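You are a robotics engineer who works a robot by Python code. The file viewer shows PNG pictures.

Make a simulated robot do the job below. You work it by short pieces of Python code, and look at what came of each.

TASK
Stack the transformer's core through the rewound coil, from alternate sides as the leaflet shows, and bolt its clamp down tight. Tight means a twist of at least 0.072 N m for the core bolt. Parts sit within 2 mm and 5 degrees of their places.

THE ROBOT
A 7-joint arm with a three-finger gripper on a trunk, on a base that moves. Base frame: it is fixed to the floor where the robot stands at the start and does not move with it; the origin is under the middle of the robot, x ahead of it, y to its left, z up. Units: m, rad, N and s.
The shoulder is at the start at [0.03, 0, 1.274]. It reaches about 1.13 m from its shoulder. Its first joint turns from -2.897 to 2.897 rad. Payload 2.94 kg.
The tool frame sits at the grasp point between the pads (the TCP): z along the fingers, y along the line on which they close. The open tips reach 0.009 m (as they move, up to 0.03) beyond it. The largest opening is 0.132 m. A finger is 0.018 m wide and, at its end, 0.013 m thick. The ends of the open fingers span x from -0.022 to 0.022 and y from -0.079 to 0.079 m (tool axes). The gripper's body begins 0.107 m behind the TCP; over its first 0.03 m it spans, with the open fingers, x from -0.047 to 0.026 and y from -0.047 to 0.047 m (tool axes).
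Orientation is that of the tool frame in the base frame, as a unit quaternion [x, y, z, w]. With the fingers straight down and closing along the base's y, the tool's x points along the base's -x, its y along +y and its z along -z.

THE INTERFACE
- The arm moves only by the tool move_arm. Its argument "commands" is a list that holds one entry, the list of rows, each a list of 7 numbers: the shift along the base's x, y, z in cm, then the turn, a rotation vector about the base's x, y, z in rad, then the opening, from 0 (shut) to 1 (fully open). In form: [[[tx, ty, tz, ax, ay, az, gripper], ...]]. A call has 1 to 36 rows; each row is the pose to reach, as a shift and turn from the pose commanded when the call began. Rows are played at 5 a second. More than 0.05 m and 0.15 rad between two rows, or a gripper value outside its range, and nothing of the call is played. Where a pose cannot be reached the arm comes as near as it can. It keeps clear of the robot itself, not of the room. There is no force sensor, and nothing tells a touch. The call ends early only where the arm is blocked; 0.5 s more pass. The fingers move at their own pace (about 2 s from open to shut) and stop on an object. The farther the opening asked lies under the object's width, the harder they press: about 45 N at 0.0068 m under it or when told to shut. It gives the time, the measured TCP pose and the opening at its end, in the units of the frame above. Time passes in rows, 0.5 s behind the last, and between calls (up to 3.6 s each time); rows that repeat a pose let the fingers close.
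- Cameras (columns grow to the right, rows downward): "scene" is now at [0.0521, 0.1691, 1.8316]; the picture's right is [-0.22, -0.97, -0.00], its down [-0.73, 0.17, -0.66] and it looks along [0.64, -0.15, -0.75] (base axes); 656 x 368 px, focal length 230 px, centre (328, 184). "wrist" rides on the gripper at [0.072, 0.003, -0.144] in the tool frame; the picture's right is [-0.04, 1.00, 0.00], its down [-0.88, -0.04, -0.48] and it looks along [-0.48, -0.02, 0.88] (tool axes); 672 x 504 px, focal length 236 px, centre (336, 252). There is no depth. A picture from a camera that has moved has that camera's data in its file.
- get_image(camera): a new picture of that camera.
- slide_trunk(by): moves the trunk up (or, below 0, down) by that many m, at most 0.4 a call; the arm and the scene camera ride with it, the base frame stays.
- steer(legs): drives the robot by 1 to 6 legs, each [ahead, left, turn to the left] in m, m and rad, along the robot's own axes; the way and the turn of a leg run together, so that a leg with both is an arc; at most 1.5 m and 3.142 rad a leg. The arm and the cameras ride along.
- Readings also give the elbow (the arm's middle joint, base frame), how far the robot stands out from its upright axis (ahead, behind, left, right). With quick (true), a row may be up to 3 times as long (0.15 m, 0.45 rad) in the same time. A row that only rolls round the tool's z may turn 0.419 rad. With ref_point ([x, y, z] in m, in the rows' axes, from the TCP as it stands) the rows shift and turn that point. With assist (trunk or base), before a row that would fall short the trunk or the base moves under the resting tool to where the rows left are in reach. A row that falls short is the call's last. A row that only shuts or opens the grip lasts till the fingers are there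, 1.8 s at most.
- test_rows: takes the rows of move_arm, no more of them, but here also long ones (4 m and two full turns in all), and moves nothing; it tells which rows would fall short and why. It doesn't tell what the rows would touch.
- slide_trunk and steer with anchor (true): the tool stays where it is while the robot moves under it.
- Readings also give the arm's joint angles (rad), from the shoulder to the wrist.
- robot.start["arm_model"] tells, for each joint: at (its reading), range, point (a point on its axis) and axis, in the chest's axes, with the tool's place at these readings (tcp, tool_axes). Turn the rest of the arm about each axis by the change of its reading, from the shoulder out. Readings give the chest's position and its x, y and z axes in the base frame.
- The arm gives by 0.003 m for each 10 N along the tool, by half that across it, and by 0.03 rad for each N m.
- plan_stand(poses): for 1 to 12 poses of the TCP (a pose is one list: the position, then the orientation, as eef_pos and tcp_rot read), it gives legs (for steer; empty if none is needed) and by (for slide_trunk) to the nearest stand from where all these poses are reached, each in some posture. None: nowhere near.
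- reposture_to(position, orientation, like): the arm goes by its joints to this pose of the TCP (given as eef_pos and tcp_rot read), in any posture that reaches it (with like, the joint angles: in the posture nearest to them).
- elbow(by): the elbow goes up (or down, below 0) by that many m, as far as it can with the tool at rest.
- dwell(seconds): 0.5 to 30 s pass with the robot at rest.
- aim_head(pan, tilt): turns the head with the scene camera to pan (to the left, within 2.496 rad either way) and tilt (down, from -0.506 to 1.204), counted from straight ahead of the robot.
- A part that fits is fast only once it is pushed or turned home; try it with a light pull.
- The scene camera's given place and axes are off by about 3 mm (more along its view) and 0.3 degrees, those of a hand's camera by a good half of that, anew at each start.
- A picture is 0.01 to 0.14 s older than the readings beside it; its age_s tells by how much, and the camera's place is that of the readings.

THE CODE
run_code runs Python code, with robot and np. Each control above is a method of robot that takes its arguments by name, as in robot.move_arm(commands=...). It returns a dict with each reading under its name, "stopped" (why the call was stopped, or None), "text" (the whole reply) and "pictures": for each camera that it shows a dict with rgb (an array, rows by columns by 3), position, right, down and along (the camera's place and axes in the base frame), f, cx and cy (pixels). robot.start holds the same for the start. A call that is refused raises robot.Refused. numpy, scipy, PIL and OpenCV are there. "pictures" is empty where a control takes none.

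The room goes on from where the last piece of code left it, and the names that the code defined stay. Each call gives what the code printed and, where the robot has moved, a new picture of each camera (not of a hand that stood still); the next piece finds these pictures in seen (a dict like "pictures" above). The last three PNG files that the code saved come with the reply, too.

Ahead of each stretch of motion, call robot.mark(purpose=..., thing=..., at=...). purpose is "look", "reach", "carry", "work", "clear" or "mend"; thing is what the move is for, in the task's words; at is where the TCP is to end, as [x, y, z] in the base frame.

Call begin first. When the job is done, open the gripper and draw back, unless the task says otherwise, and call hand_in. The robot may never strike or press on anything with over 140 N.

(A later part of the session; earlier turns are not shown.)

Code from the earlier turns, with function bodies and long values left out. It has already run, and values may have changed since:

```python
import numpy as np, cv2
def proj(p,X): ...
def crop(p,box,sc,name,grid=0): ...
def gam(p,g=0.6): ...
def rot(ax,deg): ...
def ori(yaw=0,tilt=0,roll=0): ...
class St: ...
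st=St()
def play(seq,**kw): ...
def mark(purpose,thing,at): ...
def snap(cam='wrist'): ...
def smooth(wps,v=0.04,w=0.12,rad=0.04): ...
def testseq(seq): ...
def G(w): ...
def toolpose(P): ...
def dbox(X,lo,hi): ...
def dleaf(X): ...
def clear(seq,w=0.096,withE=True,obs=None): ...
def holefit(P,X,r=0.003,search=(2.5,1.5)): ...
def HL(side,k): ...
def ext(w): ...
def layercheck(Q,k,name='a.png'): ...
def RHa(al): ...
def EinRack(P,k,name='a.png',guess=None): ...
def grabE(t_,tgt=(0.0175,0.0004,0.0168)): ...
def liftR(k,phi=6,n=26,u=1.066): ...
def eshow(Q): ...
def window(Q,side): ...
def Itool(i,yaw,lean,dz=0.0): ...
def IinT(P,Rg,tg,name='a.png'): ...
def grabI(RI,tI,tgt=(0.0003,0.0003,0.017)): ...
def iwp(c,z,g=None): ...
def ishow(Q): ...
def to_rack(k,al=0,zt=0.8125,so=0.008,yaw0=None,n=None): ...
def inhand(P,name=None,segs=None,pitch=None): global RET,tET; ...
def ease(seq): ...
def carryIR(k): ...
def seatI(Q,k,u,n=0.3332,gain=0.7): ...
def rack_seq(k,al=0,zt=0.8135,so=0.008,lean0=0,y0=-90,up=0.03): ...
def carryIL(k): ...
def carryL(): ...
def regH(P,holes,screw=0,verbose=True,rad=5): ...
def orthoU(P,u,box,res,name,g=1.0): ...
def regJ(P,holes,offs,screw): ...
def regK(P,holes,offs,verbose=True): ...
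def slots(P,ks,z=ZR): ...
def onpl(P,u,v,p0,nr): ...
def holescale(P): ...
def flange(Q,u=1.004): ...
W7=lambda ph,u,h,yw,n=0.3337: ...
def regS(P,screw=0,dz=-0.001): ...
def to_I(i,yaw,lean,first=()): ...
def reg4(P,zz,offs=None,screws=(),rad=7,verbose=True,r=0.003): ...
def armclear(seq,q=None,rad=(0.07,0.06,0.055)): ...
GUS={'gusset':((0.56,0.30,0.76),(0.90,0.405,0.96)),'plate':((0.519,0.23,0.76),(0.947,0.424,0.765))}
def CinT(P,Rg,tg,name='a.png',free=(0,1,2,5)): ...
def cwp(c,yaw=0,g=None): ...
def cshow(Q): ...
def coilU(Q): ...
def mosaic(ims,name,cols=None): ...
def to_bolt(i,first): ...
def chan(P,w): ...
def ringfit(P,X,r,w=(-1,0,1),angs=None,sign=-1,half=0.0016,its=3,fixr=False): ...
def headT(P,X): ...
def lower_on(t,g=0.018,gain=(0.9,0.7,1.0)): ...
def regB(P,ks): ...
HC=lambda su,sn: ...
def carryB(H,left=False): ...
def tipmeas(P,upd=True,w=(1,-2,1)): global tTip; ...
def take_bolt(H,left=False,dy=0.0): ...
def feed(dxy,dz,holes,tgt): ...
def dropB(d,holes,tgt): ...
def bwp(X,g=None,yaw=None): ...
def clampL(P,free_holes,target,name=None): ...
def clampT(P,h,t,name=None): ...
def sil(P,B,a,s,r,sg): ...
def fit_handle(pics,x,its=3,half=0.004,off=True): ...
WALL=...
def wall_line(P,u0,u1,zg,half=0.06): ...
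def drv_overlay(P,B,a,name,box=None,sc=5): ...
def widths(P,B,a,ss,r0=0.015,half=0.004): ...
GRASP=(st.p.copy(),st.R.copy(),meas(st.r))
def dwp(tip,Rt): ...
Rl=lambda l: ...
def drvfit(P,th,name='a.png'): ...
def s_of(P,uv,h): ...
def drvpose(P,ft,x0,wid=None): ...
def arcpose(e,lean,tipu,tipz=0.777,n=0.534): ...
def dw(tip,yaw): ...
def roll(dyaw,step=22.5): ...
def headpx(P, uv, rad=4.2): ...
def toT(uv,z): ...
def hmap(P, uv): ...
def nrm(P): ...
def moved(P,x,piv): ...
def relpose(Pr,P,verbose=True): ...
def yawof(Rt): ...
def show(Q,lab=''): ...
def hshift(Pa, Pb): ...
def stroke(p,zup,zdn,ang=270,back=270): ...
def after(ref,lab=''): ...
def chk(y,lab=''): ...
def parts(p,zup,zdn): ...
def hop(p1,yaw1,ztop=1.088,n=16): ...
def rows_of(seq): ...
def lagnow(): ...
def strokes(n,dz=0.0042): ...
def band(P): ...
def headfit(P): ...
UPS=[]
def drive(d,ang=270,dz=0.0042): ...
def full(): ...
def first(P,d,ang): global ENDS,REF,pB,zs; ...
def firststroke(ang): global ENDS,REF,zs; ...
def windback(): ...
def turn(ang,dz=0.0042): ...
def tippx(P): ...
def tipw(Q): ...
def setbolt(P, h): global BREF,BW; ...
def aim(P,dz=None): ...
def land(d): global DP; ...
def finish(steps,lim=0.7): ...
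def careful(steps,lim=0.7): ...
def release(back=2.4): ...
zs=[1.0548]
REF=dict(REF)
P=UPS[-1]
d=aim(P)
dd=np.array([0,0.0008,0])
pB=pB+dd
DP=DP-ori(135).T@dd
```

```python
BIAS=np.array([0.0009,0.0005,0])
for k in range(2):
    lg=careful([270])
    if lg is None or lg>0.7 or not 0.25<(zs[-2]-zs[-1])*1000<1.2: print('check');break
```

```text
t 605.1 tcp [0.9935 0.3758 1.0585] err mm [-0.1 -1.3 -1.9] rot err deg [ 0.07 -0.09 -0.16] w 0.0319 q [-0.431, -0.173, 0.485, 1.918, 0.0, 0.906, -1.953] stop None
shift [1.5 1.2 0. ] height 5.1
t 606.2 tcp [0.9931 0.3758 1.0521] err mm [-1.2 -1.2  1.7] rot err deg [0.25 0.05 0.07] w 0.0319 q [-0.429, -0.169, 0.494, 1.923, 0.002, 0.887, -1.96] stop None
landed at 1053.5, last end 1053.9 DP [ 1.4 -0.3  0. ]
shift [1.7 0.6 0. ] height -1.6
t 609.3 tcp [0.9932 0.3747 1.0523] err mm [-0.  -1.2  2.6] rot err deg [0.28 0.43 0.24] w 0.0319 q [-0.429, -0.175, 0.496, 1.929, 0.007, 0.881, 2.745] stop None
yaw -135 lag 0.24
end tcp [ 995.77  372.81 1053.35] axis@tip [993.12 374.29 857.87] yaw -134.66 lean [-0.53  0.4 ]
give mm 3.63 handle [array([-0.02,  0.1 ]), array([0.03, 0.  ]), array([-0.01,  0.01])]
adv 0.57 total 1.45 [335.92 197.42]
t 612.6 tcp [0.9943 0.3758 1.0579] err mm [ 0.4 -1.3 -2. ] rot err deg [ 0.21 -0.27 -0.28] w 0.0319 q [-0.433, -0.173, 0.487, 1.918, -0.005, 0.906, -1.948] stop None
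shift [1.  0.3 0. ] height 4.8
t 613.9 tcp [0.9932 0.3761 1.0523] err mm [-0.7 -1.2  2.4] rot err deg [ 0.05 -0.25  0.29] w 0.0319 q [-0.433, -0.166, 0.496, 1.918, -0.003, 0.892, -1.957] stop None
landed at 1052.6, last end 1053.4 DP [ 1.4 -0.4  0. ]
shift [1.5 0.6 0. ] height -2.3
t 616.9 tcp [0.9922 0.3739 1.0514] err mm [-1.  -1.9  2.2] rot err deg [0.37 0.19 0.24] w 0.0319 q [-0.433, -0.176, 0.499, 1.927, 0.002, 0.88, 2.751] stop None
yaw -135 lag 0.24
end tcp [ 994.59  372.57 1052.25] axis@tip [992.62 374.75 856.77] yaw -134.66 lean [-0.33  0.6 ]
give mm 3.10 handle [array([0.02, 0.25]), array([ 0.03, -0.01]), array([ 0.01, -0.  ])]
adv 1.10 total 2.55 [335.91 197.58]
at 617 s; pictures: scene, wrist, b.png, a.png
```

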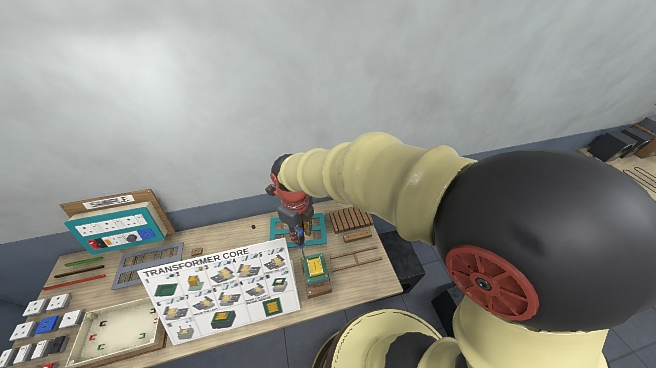

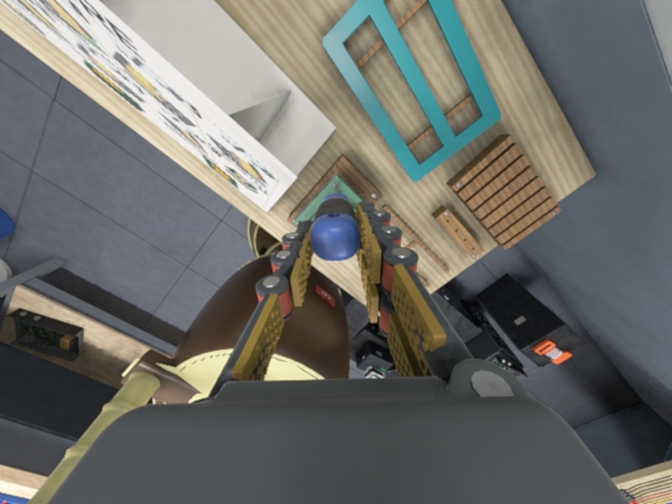

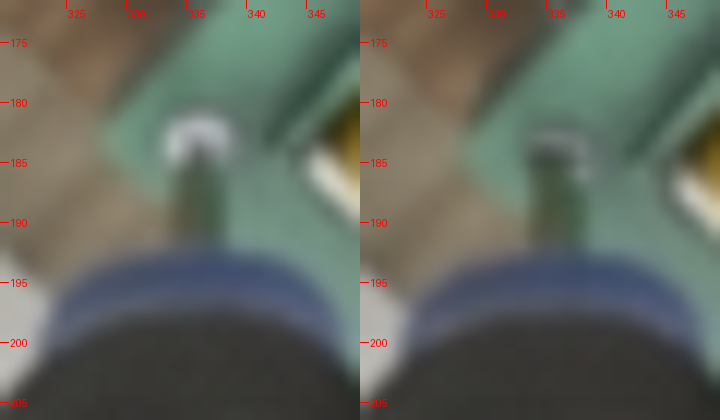

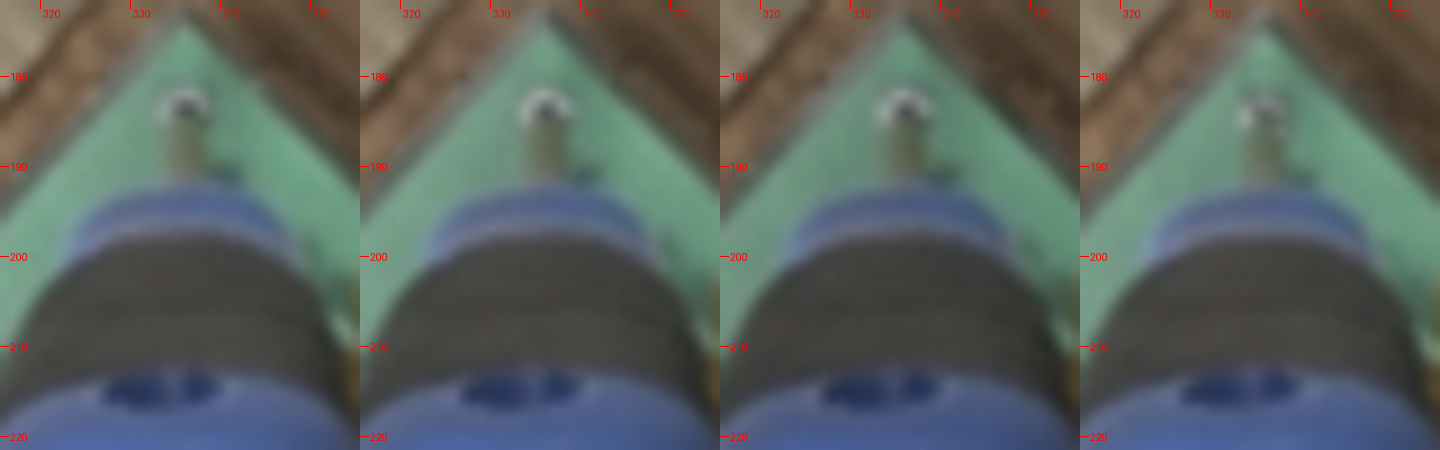

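```python
lg=careful([135,135])
if lg is not None and lg<0.6: lg=careful([90,45,45,45,45],lim=0.8)
```

```text
t 620.8 tcp [0.9949 0.377  1.0554] err mm [ 1.  -0.2 -3.4] rot err deg [ 0.13 -0.34 -0.16] w 0.0319 q [-0.433, -0.173, 0.492, 1.916, -0.007, 0.902, -1.95] stop None
shift [0.2 0.4 0. ] height 2.7
t 621.7 tcp [0.9933 0.3764 1.0508] err mm [-0.1 -0.4  2. ] rot err deg [ 0.05 -0.25 -0.16] w 0.0319 q [-0.435, -0.168, 0.497, 1.918, -0.005, 0.89, -1.948] stop None
landed at 1053.3, last end 1052.3 DP [ 1.2 -0.4  0. ]
shift [1.9 0.1 0. ] height -3.1
t 623.5 tcp [0.9931 0.3765 1.0504] err mm [-0.1  0.6  2.3] rot err deg [-0.73 -0.38  0.22] w 0.0319 q [-0.433, -0.157, 0.497, 1.909, 0.0, 0.904, 0.396] stop None
yaw 0 lag 0.22
t 625.1 tcp [0.9924 0.3756 1.0501] err mm [-0.8 -0.2  2. ] rot err deg [0.01 0.11 0.24] w 0.0319 q [-0.431, -0.168, 0.501, 1.918, 0.003, 0.887, 2.751] stop None
yaw -135 lag 0.24
end tcp [ 994.43  373.92 1051.65] axis@tip [992.9  374.49 856.15] yaw -134.82 lean [-0.2   0.13]
give mm 3.60 handle [array([0.01, 0.16]), array([0.01, 0.01]), array([0.01, 0.01])]
adv 0.60 total 3.15 [336.06 197.52]
t 628.4 tcp [0.9943 0.3764 1.0582] err mm [ 0.6 -0.6  0.1] rot err deg [ 0.16 -0.02  0.07] w 0.0319 q [-0.431, -0.173, 0.49, 1.916, 0.0, 0.904, -1.957] stop None
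shift [1.4 1.2 0. ] height 3.7
t 629.1 tcp [0.9945 0.3753 1.0496] err mm [ 0.1 -1.6  1.5] rot err deg [-0.07  0.09 -0.16] w 0.0319 q [-0.429, -0.168, 0.499, 1.92, 0.0, 0.887, -1.957] stop None
landed at 1051.5, last end 1051.6 DP [ 1.4 -0.1  0. ]
shift [1.9 0.4 0. ] height -3.5
t 630.6 tcp [0.9933 0.3752 1.0514] err mm [ 0.1 -0.7  4. ] rot err deg [-0.39 -0.42 -0.09] w 0.0319 q [-0.436, -0.162, 0.499, 1.915, -0.007, 0.895, -0.375] stop None
yaw 45 lag -0.09
t 631.3 tcp [0.9936 0.3752 1.0514] err mm [ 0.4 -0.7  4. ] rot err deg [-0.21 -0.15  0.89] w 0.0319 q [-0.431, -0.162, 0.497, 1.915, 0.002, 0.897, 0.386] stop None
yaw 0 lag 0.89
at 631 s; pictures: scene, wrist, a.png, b.png
```

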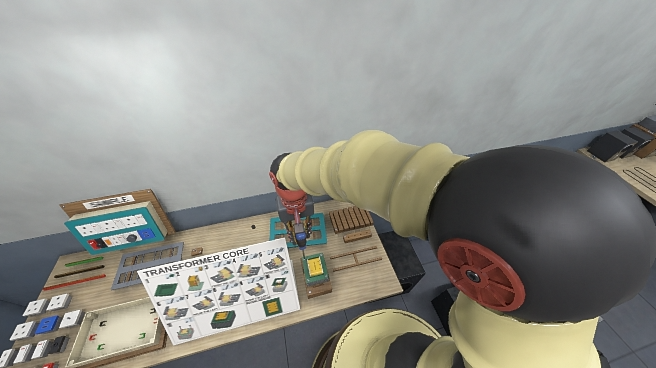

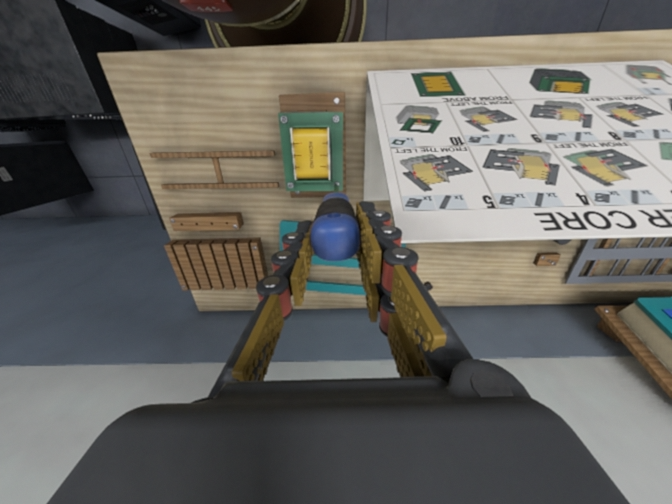

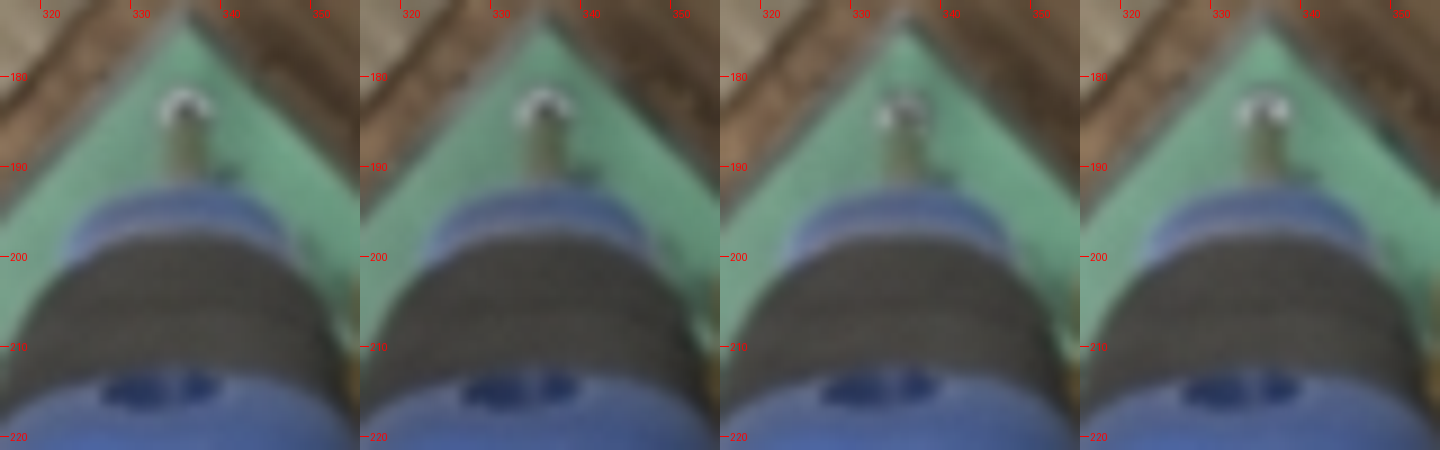

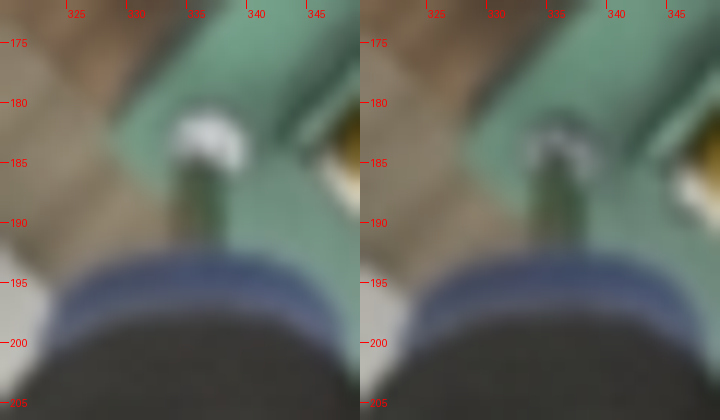

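```python
mark('work','core bolt',st.p)
play(roll(-20));print(lagnow())
P=snap('wrist');crop(P,(270,90,372,230),7,'a.png',10)
```

```text
t 632.0 tcp [0.9935 0.3752 1.0514] err mm [ 0.3 -0.6  4. ] rot err deg [-0.48 -0.05  0.97] w 0.0319 q [-0.429, -0.161, 0.497, 1.913, 0.003, 0.897, 0.73] stop None
0.9670463264522968
at 632 s; pictures: scene, wrist, a.png
```

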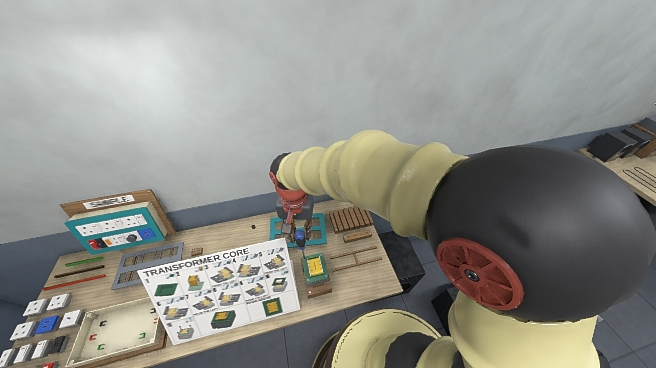

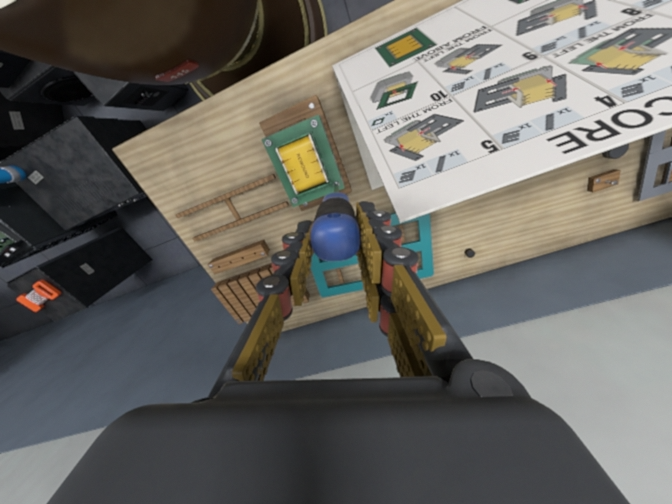

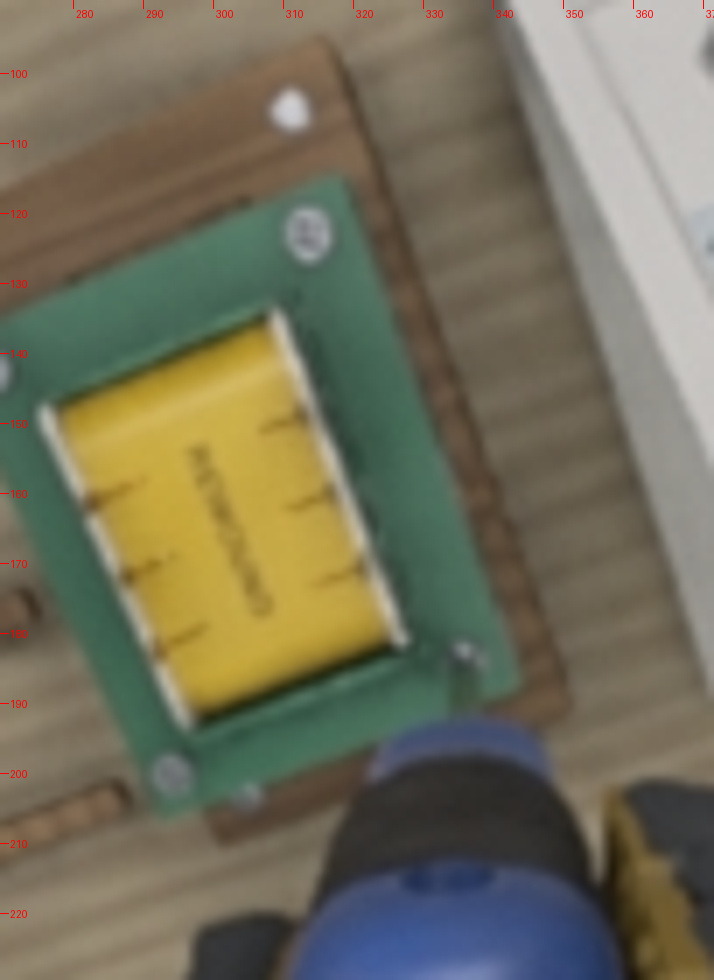

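```python
PT4,PE4=release()
print(GRASP,WALL,GUS,ext(0.032),ext(0.04))
```

```text
t 633.2 tcp [0.9929 0.3744 1.0542] err mm [-0.3 -1.5 -0.1] rot err deg [ 0.04 -0.32 -0.2 ] w 0.0319 q [-0.436, -0.171, 0.496, 1.918, -0.003, 0.899, 0.719] stop None
(array([0.737 , 0.644 , 0.7951]), array([[-0.9191, -0.0172, -0.3936],
       [-0.0873,  0.9831,  0.1609],
       [ 0.3842,  0.1822, -0.9051]]), (array([0.7364, 0.6457, 0.7962]), array([[-0.918 , -0.0138, -0.3963],
       [-0.0857,  0.9826,  0.1645],
       [ 0.3871,  0.185 , -0.9033]]))) {'wall': ((0, 0.688, 0.5), (2, 1, 2)), 'bench': ((0, 0.2, 0.7), (1.332, 0.69, 0.7605)), 'knob': ((0.79, 0.606, 0.76), (0.81, 0.626, 0.778)), 'gusset': ((0.56, 0.3, 0.76), (0.9, 0.405, 0.96))} {'gusset': ((0.56, 0.3, 0.76), (0.9, 0.405, 0.96)), 'plate': ((0.519, 0.23, 0.76), (0.947, 0.424, 0.765))} 0.03 0.029885620838624588
at 633 s; pictures: scene, wrist, a.png
```

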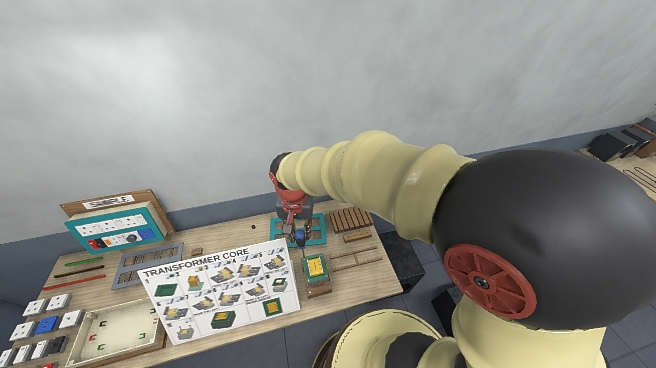

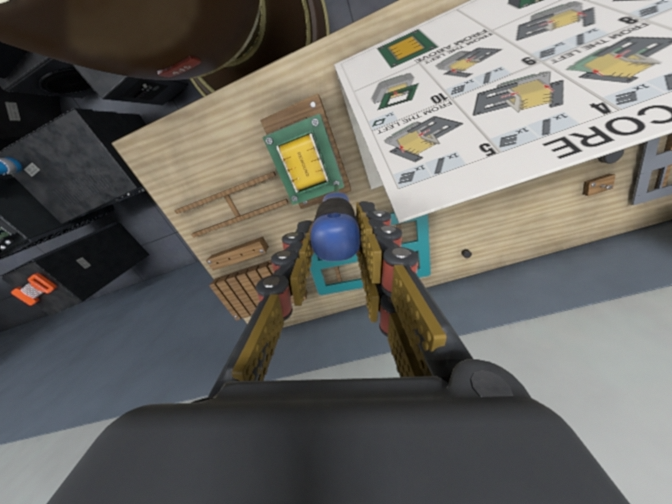

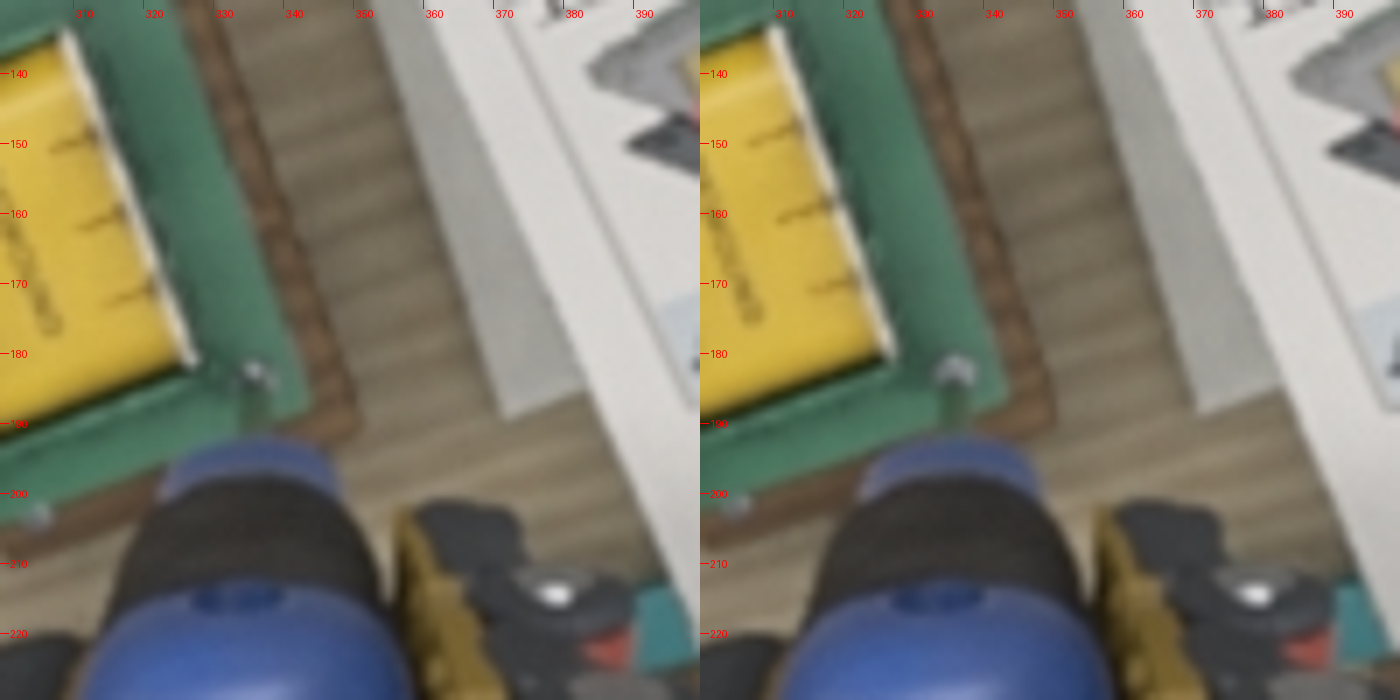

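```python
TIPN=np.array([0.5575,0.637,0.7615])
PIV=np.array([0.006,0.0003,0.0235]);tipT=np.array([-0.002,0,0.193]);LP=np.linalg.norm(tipT-PIV);th0=np.degrees(np.arctan2(*(tipT-PIV)[[0,2]]));print(LP,th0)
def lay(e,lean,tilt=10.5,dz=0,du=0):
    M=rot('z',1)@rot('x',tilt);Rt=M@Rl(lean);Gw=TIPN+[du,0,dz]+M@np.array([np.cos(np.radians(e)),0,np.sin(np.radians(e))])*LP
    return (Gw-Rt@PIV,Rt,st.g)
print(lay(5.6,23)[0],GRASP[0])
def drvclear(seq):
    w=1;zmin=1;ob=1
    for p,Rt,g in seq:
        X=np.linspace(p+Rt@PIV,p+Rt@tipT,12);w=min(w,dleaf(X).min()-0.018);zmin=min(zmin,X[:,2].min())
        for lo,hi in (GUS['gusset'],WALL['wall'],((0.88,0.45,0.76),(1.107,0.61,0.776)),((1.003,0.302,0.81),(1.051,0.365,0.879))): ob=min(ob,dbox(X,lo,hi).min())
    print('driver-leaf %.0f, other %.0f, zmin %.3f'%(w*1000,ob*1000,zmin))
L0=45;E0=90-L0-th0
pre=lay(E0,L0,dz=0.02)
wps=[(st.p+[0,0,0.035],st.R,st.g),(np.array([1.0,0.47,1.095]),ori(-50),st.g),(np.array([0.93,0.57,1.06]),rot('x',5)@rot('y',10)@ori(-85),st.g),(pre[0]+[0.06,-0.01,0.05],rot('z',1)@rot('x',10.5)@Rl(38),st.g),pre]
seq=smooth(wps,v=0.032,w=0.12,rad=0.025);print(len(seq));clear(seq,0.032,False,WALL);qs=armclear(seq);drvclear(seq);testseq(seq)
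arc=[lay(E0,L0,dz=0.003)]+[lay(e,np.interp(e,[5.6,E0],[23,L0])) for e in np.linspace(E0,5.6,10)]
clear(arc,0.032,False,WALL);armclear(arc,qs[-1]);testseq(seq[::2]+arc)
print(pre[0])
```

```text
0.16968895073044682 -2.702220268130512
[0.7412 0.6334 0.7967] [0.737  0.644  0.7951]
20
{}
arm-leaf 133 arm-wall 32 q end [-0.46  0.54  0.65  1.17  1.24  0.69  0.93] j6 min 0.67
driver-leaf 28, other 21, zmin 0.781
every row is in reach
{'single-bench': np.float64(0.3), 'pair-wall': np.float64(16.2), 'pair-bench': np.float64(3.5), 'palm-wall': np.float64(21.5)}
arm-leaf 105 arm-wall 21 q end [-0.5   0.76  0.47  1.19  0.68  0.46  1.41] j6 min 0.46
every row is in reach
[0.693  0.6139 0.917 ]
at 633 s; pictures: scene, wrist
```

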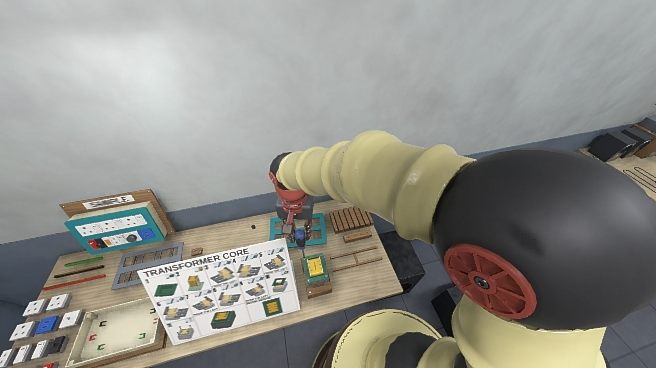

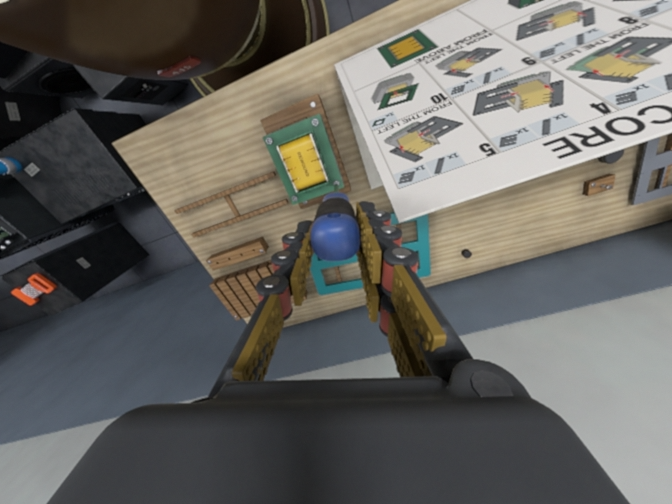

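```python
mark('carry','screwdriver',pre[0])
play(seq)
PG0=snap('wrist');show(PG0);print(tipw(PG0),band(PG0))
crop(PG0,(236,100,436,280),5,'a.png',10)
```

```text
t 637.6 tcp [0.693  0.6109 0.9161] err mm [-0.  -3.1 -0.9] rot err deg [ 0.04 -0.18 -0.32] w 0.0319 q [-0.464, 0.504, 0.667, 1.192, 1.251, 0.674, 0.918] stop None
 tcp [695.51 609.64 917.48] axis@tip [556.85 632.1  781.5 ] yaw -88.79 lean [-40.49   6.76]
[0.5619 0.6327 0.7851] [336.0401 197.1366]
at 638 s; pictures: scene, wrist, a.png
```

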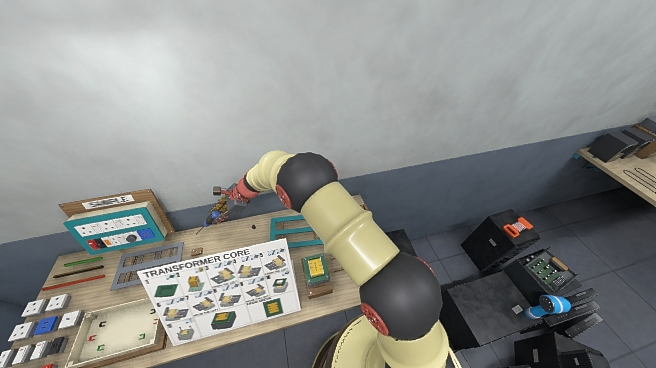

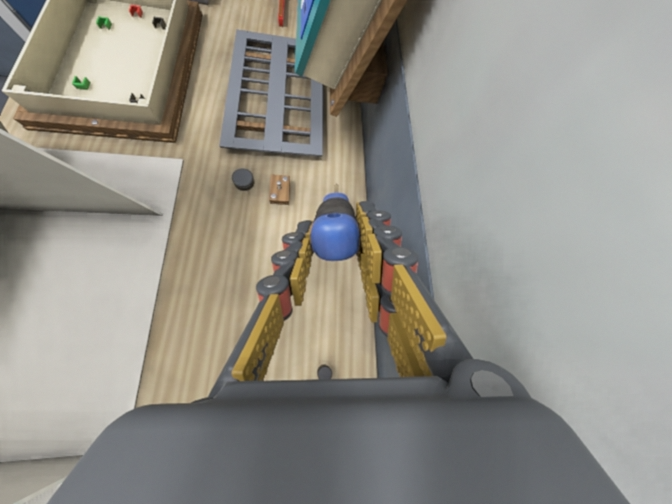

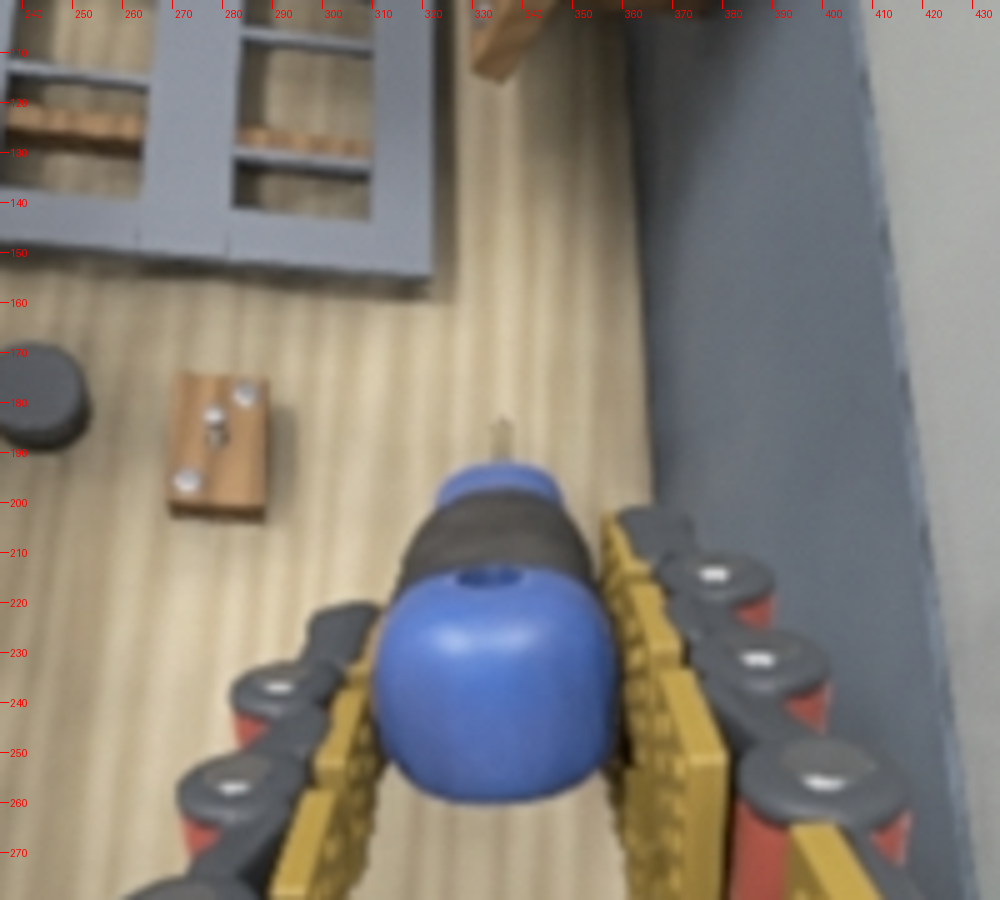

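```python
es=np.linspace(E0,24,7)
seq=[lay(E0,L0,dz=0.011),lay(E0,L0,dz=0.003),lay(E0-1,L0,dz=0.0)]+[lay(e,np.interp(e,[5.6,E0],[23,L0])) for e in es[1:]]
mark('carry','screwdriver',lay(5.6,23)[0])
play(seq)
PG1=snap('wrist');show(PG1)
p,Rt=toolpose(PG1);Gw=p+Rt@PIV;aw=(TIPN-Gw)/np.linalg.norm(TIPN-Gw)
drv_overlay(PG1,Gw-aw*0.036,aw,'a.png',(256,40,416,290),4)
```

```text
t 639.8 tcp [0.73   0.6238 0.8458] err mm [-0.5 -0.4  0.2] rot err deg [0.16 0.85 0.22] w 0.0319 q [-0.468, 0.611, 0.604, 1.201, 1.026, 0.543, 1.077] stop None
 tcp [731.45 622.55 846.64] axis@tip [622.49 650.36 686.72] yaw -88.92 lean [-31.76   8.32]
at 640 s; pictures: scene, wrist, a.png
```

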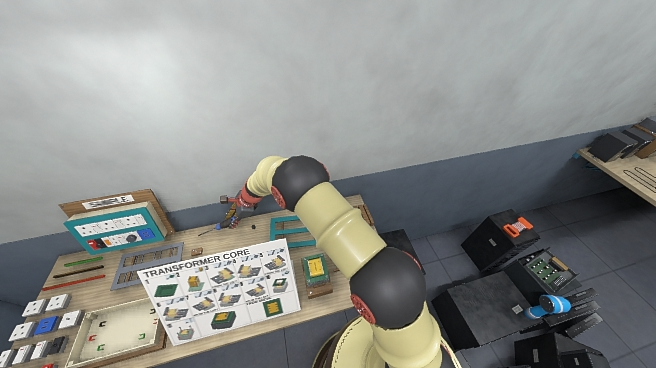

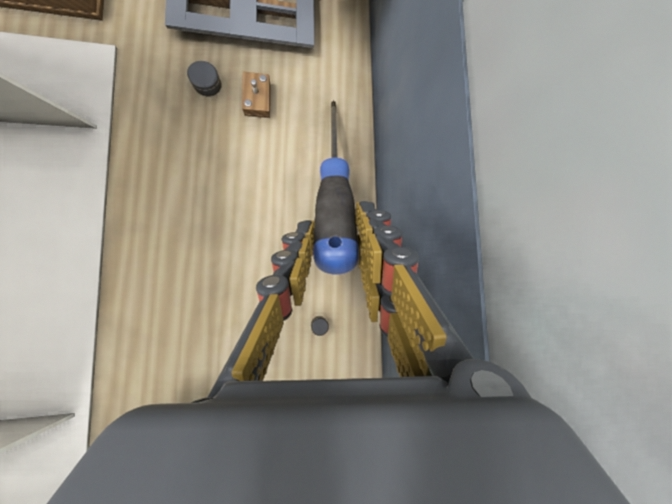

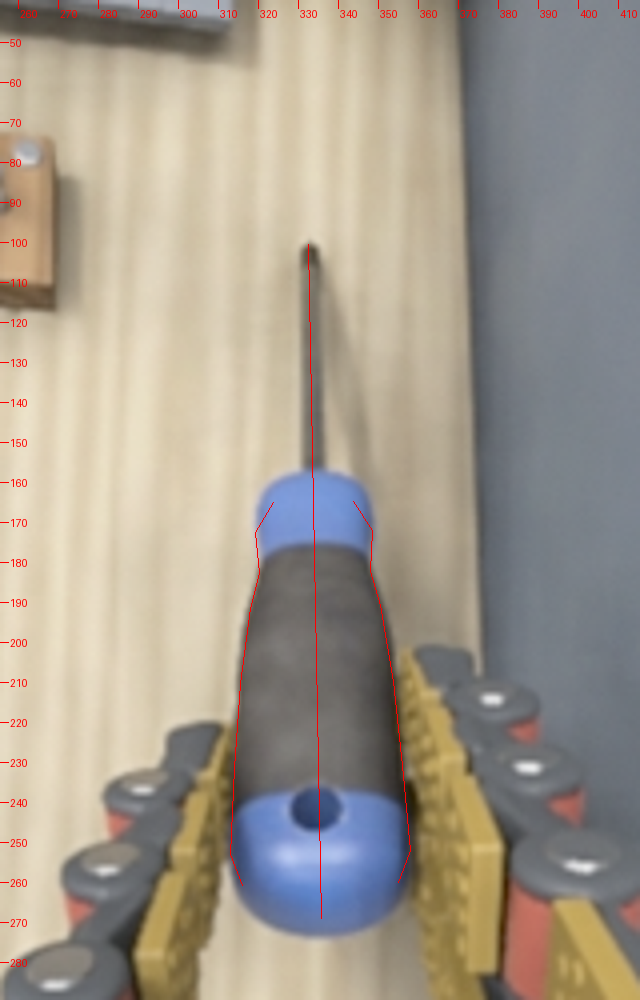

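```python
seq=[lay(e,np.interp(e,[5.6,E0],[23,L0])) for e in (20,16,12.5,9.5,7.2)]
play(seq)
PG2=snap('wrist');show(PG2)
p,Rt=toolpose(PG2);Gw=p+Rt@PIV;aw=(TIPN-Gw)/np.linalg.norm(TIPN-Gw);print(Gw)
drv_overlay(PG2,Gw-aw*0.036,aw,'a.png',(276,0,396,300),4)
crop(PG2,(296,170,376,300),8,'b.png',10)
```

```text
t 641.2 tcp [0.7405 0.6331 0.8002] err mm [-0.4  0.6 -0.9] rot err deg [-0.04  1.28 -0.23] w 0.0318 q [-0.499, 0.723, 0.511, 1.204, 0.775, 0.456, 1.325] stop None
 tcp [741.43 631.19 801.14] axis@tip [657.44 662.19 627.34] yaw -89.50 lean [-24.43   9.25]
[0.726  0.6348 0.7828]
at 641 s; pictures: scene, wrist, a.png, b.png
```

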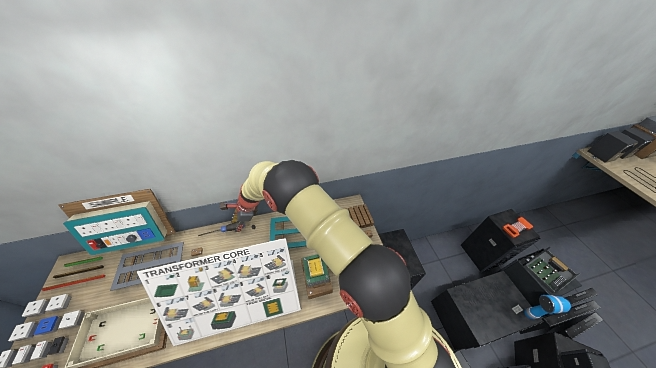

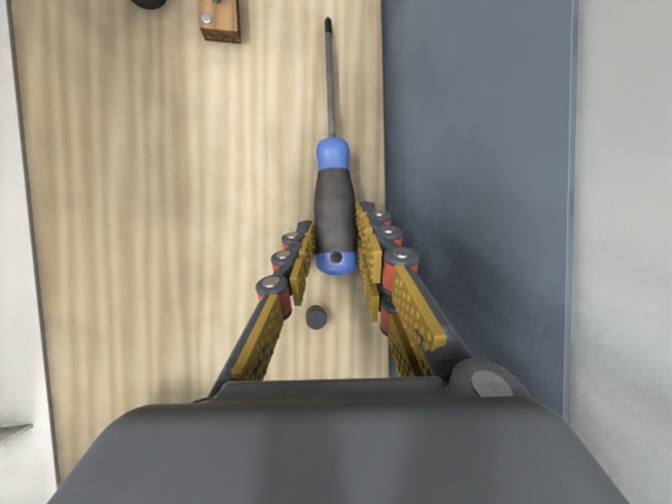

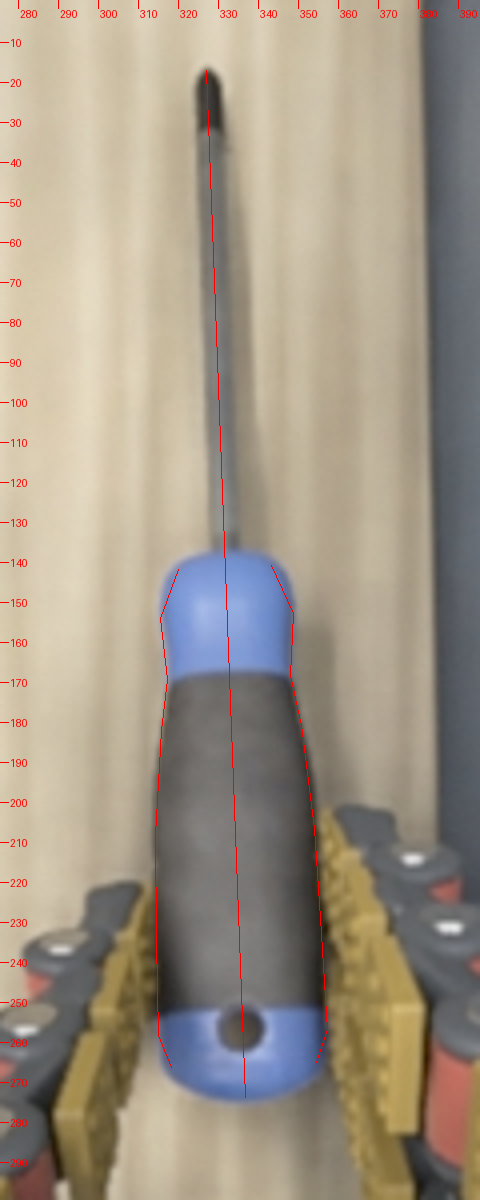

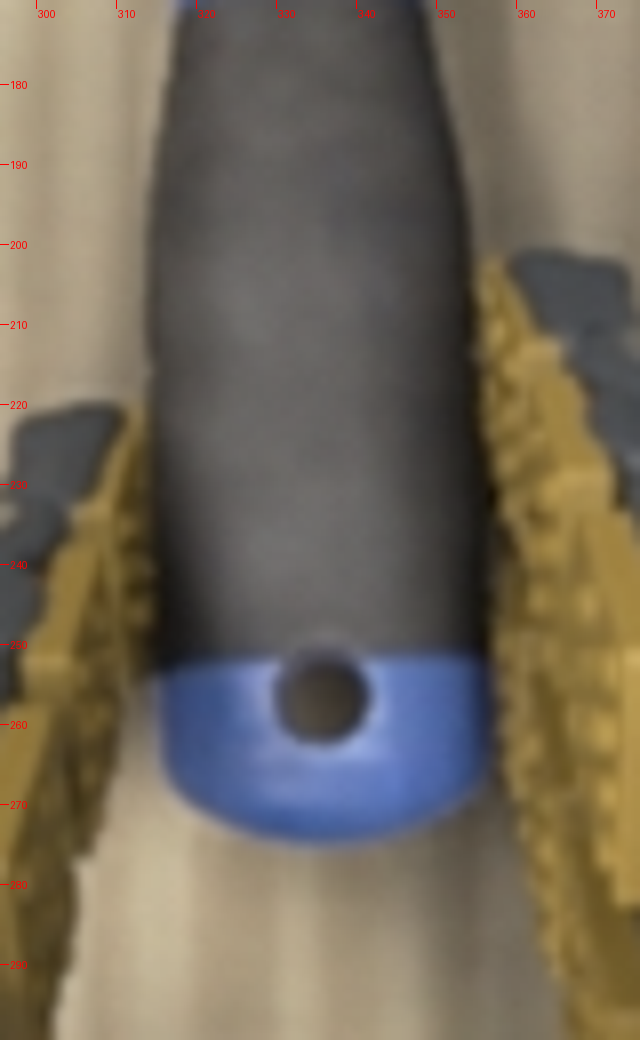

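```python
pe,Re,_=lay(5.6,23);pe=pe-[0,0,0.0004]
play([((st.p+pe)/2,Re,st.g),(pe,Re,st.g)])
PG3=snap('wrist');show(PG3)
mark('clear','screwdriver',pe)
play([(pe,Re,G(0.041))])
PG4=snap('wrist');show(PG4)
mosaic([crop(P_,(276,0,396,300),4,'a.png',10) for P_ in (PG3,PG4)],'a.png')
```

```text
t 641.9 tcp [0.74   0.6329 0.797 ] err mm [-1.2 -0.5  0.7] rot err deg [-0.18  0.93 -0.06] w 0.0318 q [-0.504, 0.737, 0.492, 1.206, 0.726, 0.454, 1.37] stop None
 tcp [742.3  630.83 798.65] axis@tip [661.78 661.49 623.16] yaw -89.20 lean [-23.41   9.15]
t 643.0 tcp [0.7412 0.6321 0.7947] err mm [-0.  -1.3 -1.6] rot err deg [-0.28  0.44 -0.19] w 0.0412 q [-0.506, 0.742, 0.485, 1.21, 0.705, 0.454, 1.393] stop None
 tcp [742.73 629.87 796.5 ] axis@tip [664.28 660.13 620.01] yaw -89.12 lean [-22.81   9.03]
at 643 s; pictures: scene, wrist, a.png
```

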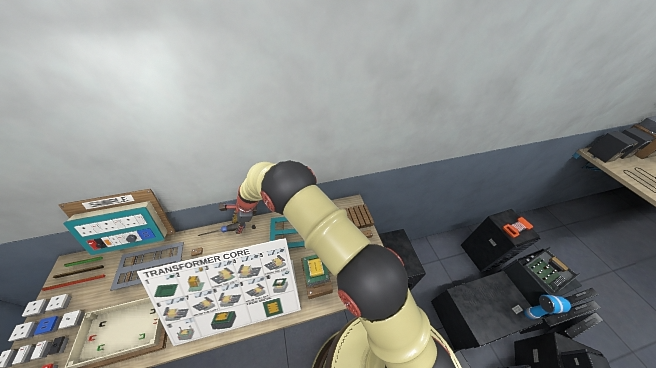

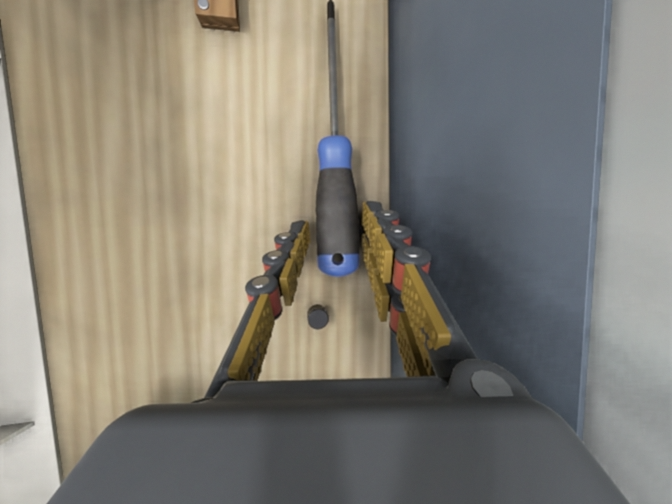

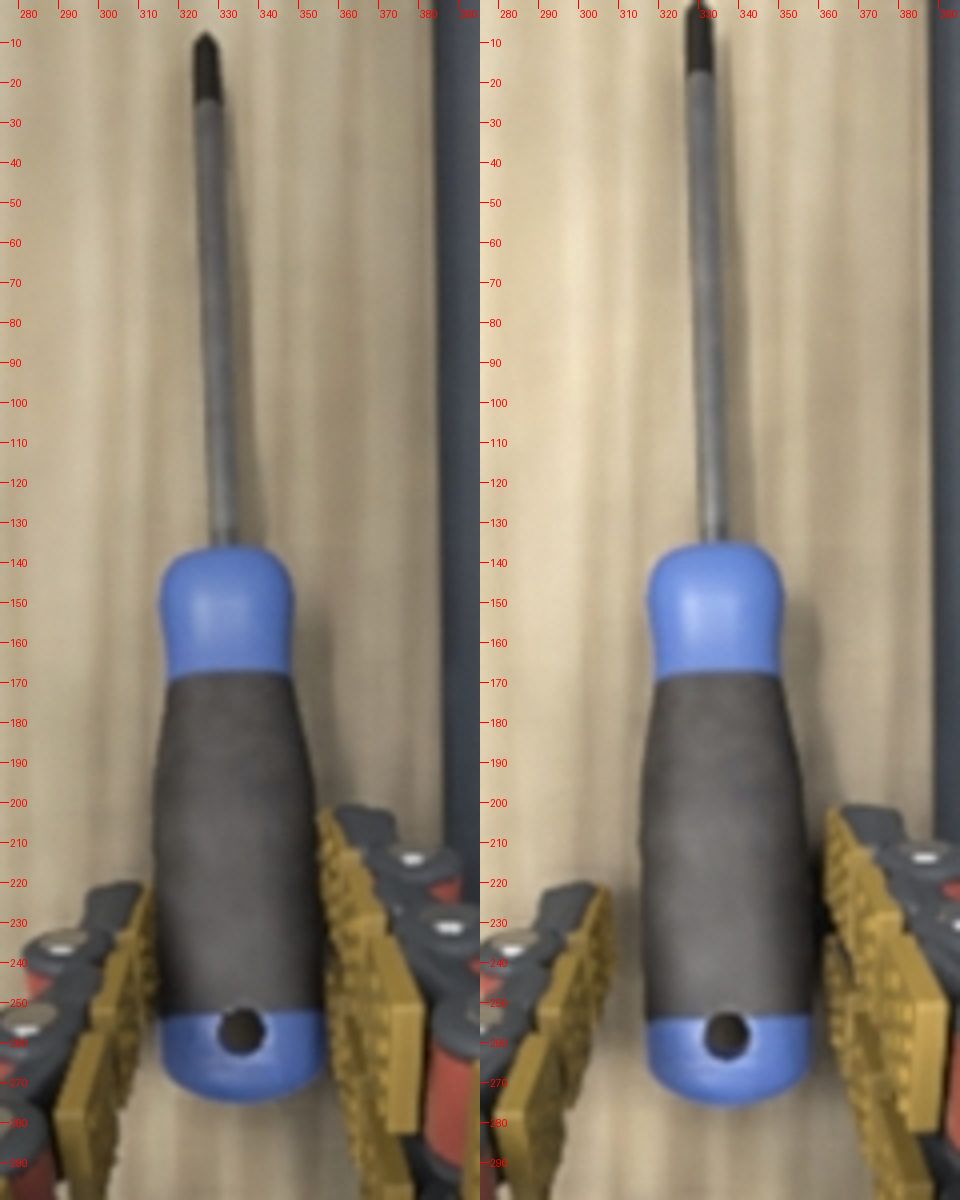

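```python
zt=st.R[:,2];p0=st.p.copy();g0=st.g
pf=np.array([1.2,0.40,0.94]);Rf=Rl(38)
wps=[(p0-zt*0.06,st.R,g0),(p0-zt*0.06+[0.07,-0.04,0.07],rot('x',6)@Rl(25),g0),(np.array([1.05,0.52,0.97]),Rl(32),1.0),(pf,Rf,1.0)]
seq=[(p0-zt*0.012+[0,0.0008,0],st.R,g0)]+smooth(wps,v=0.032,w=0.1,rad=0.02)
n0=[i for i,s in enumerate(seq) if s[2]==1.0][0]
clear(seq[:n0],0.041,False,WALL);clear(seq[n0:],0.132,False,WALL);armclear(seq)
if testseq(seq):
    mark('clear','screwdriver',pf)
    play(seq)
    PH=snap('wrist');PSH=snap('scene')
    uv=proj(PH,[1.03,0.333,0.84]);print(uv);x,y=int(uv[0]),int(uv[1])
    crop(gam(PH,0.8),(max(0,x-70),max(0,y-60),x+70,y+60),8,'a.png',10)
    crop(PSH,(180,205,390,315),6,'b.png',10)
```

```text
{'single-bench': np.float64(10.1), 'pair-wall': np.float64(13.0), 'pair-bench': np.float64(14.9), 'palm-wall': np.float64(22.7)}
{'pair-wall': np.float64(24.5)}
arm-leaf 111 arm-wall 23 q end [0.44 0.12 0.66 1.81 0.71 1.02 0.58] j6 min 0.47
every row is in reach
t 648.1 tcp [1.2011 0.4    0.9379] err mm [ 1.1  0.  -2.1] rot err deg [-0.14 -0.   -0.17] w 0.1322 q [0.433, 0.11, 0.66, 1.827, 0.71, 1.009, 0.578] stop None
[279.6555 124.5014]
at 648 s; pictures: scene, wrist, a.png, b.png
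```

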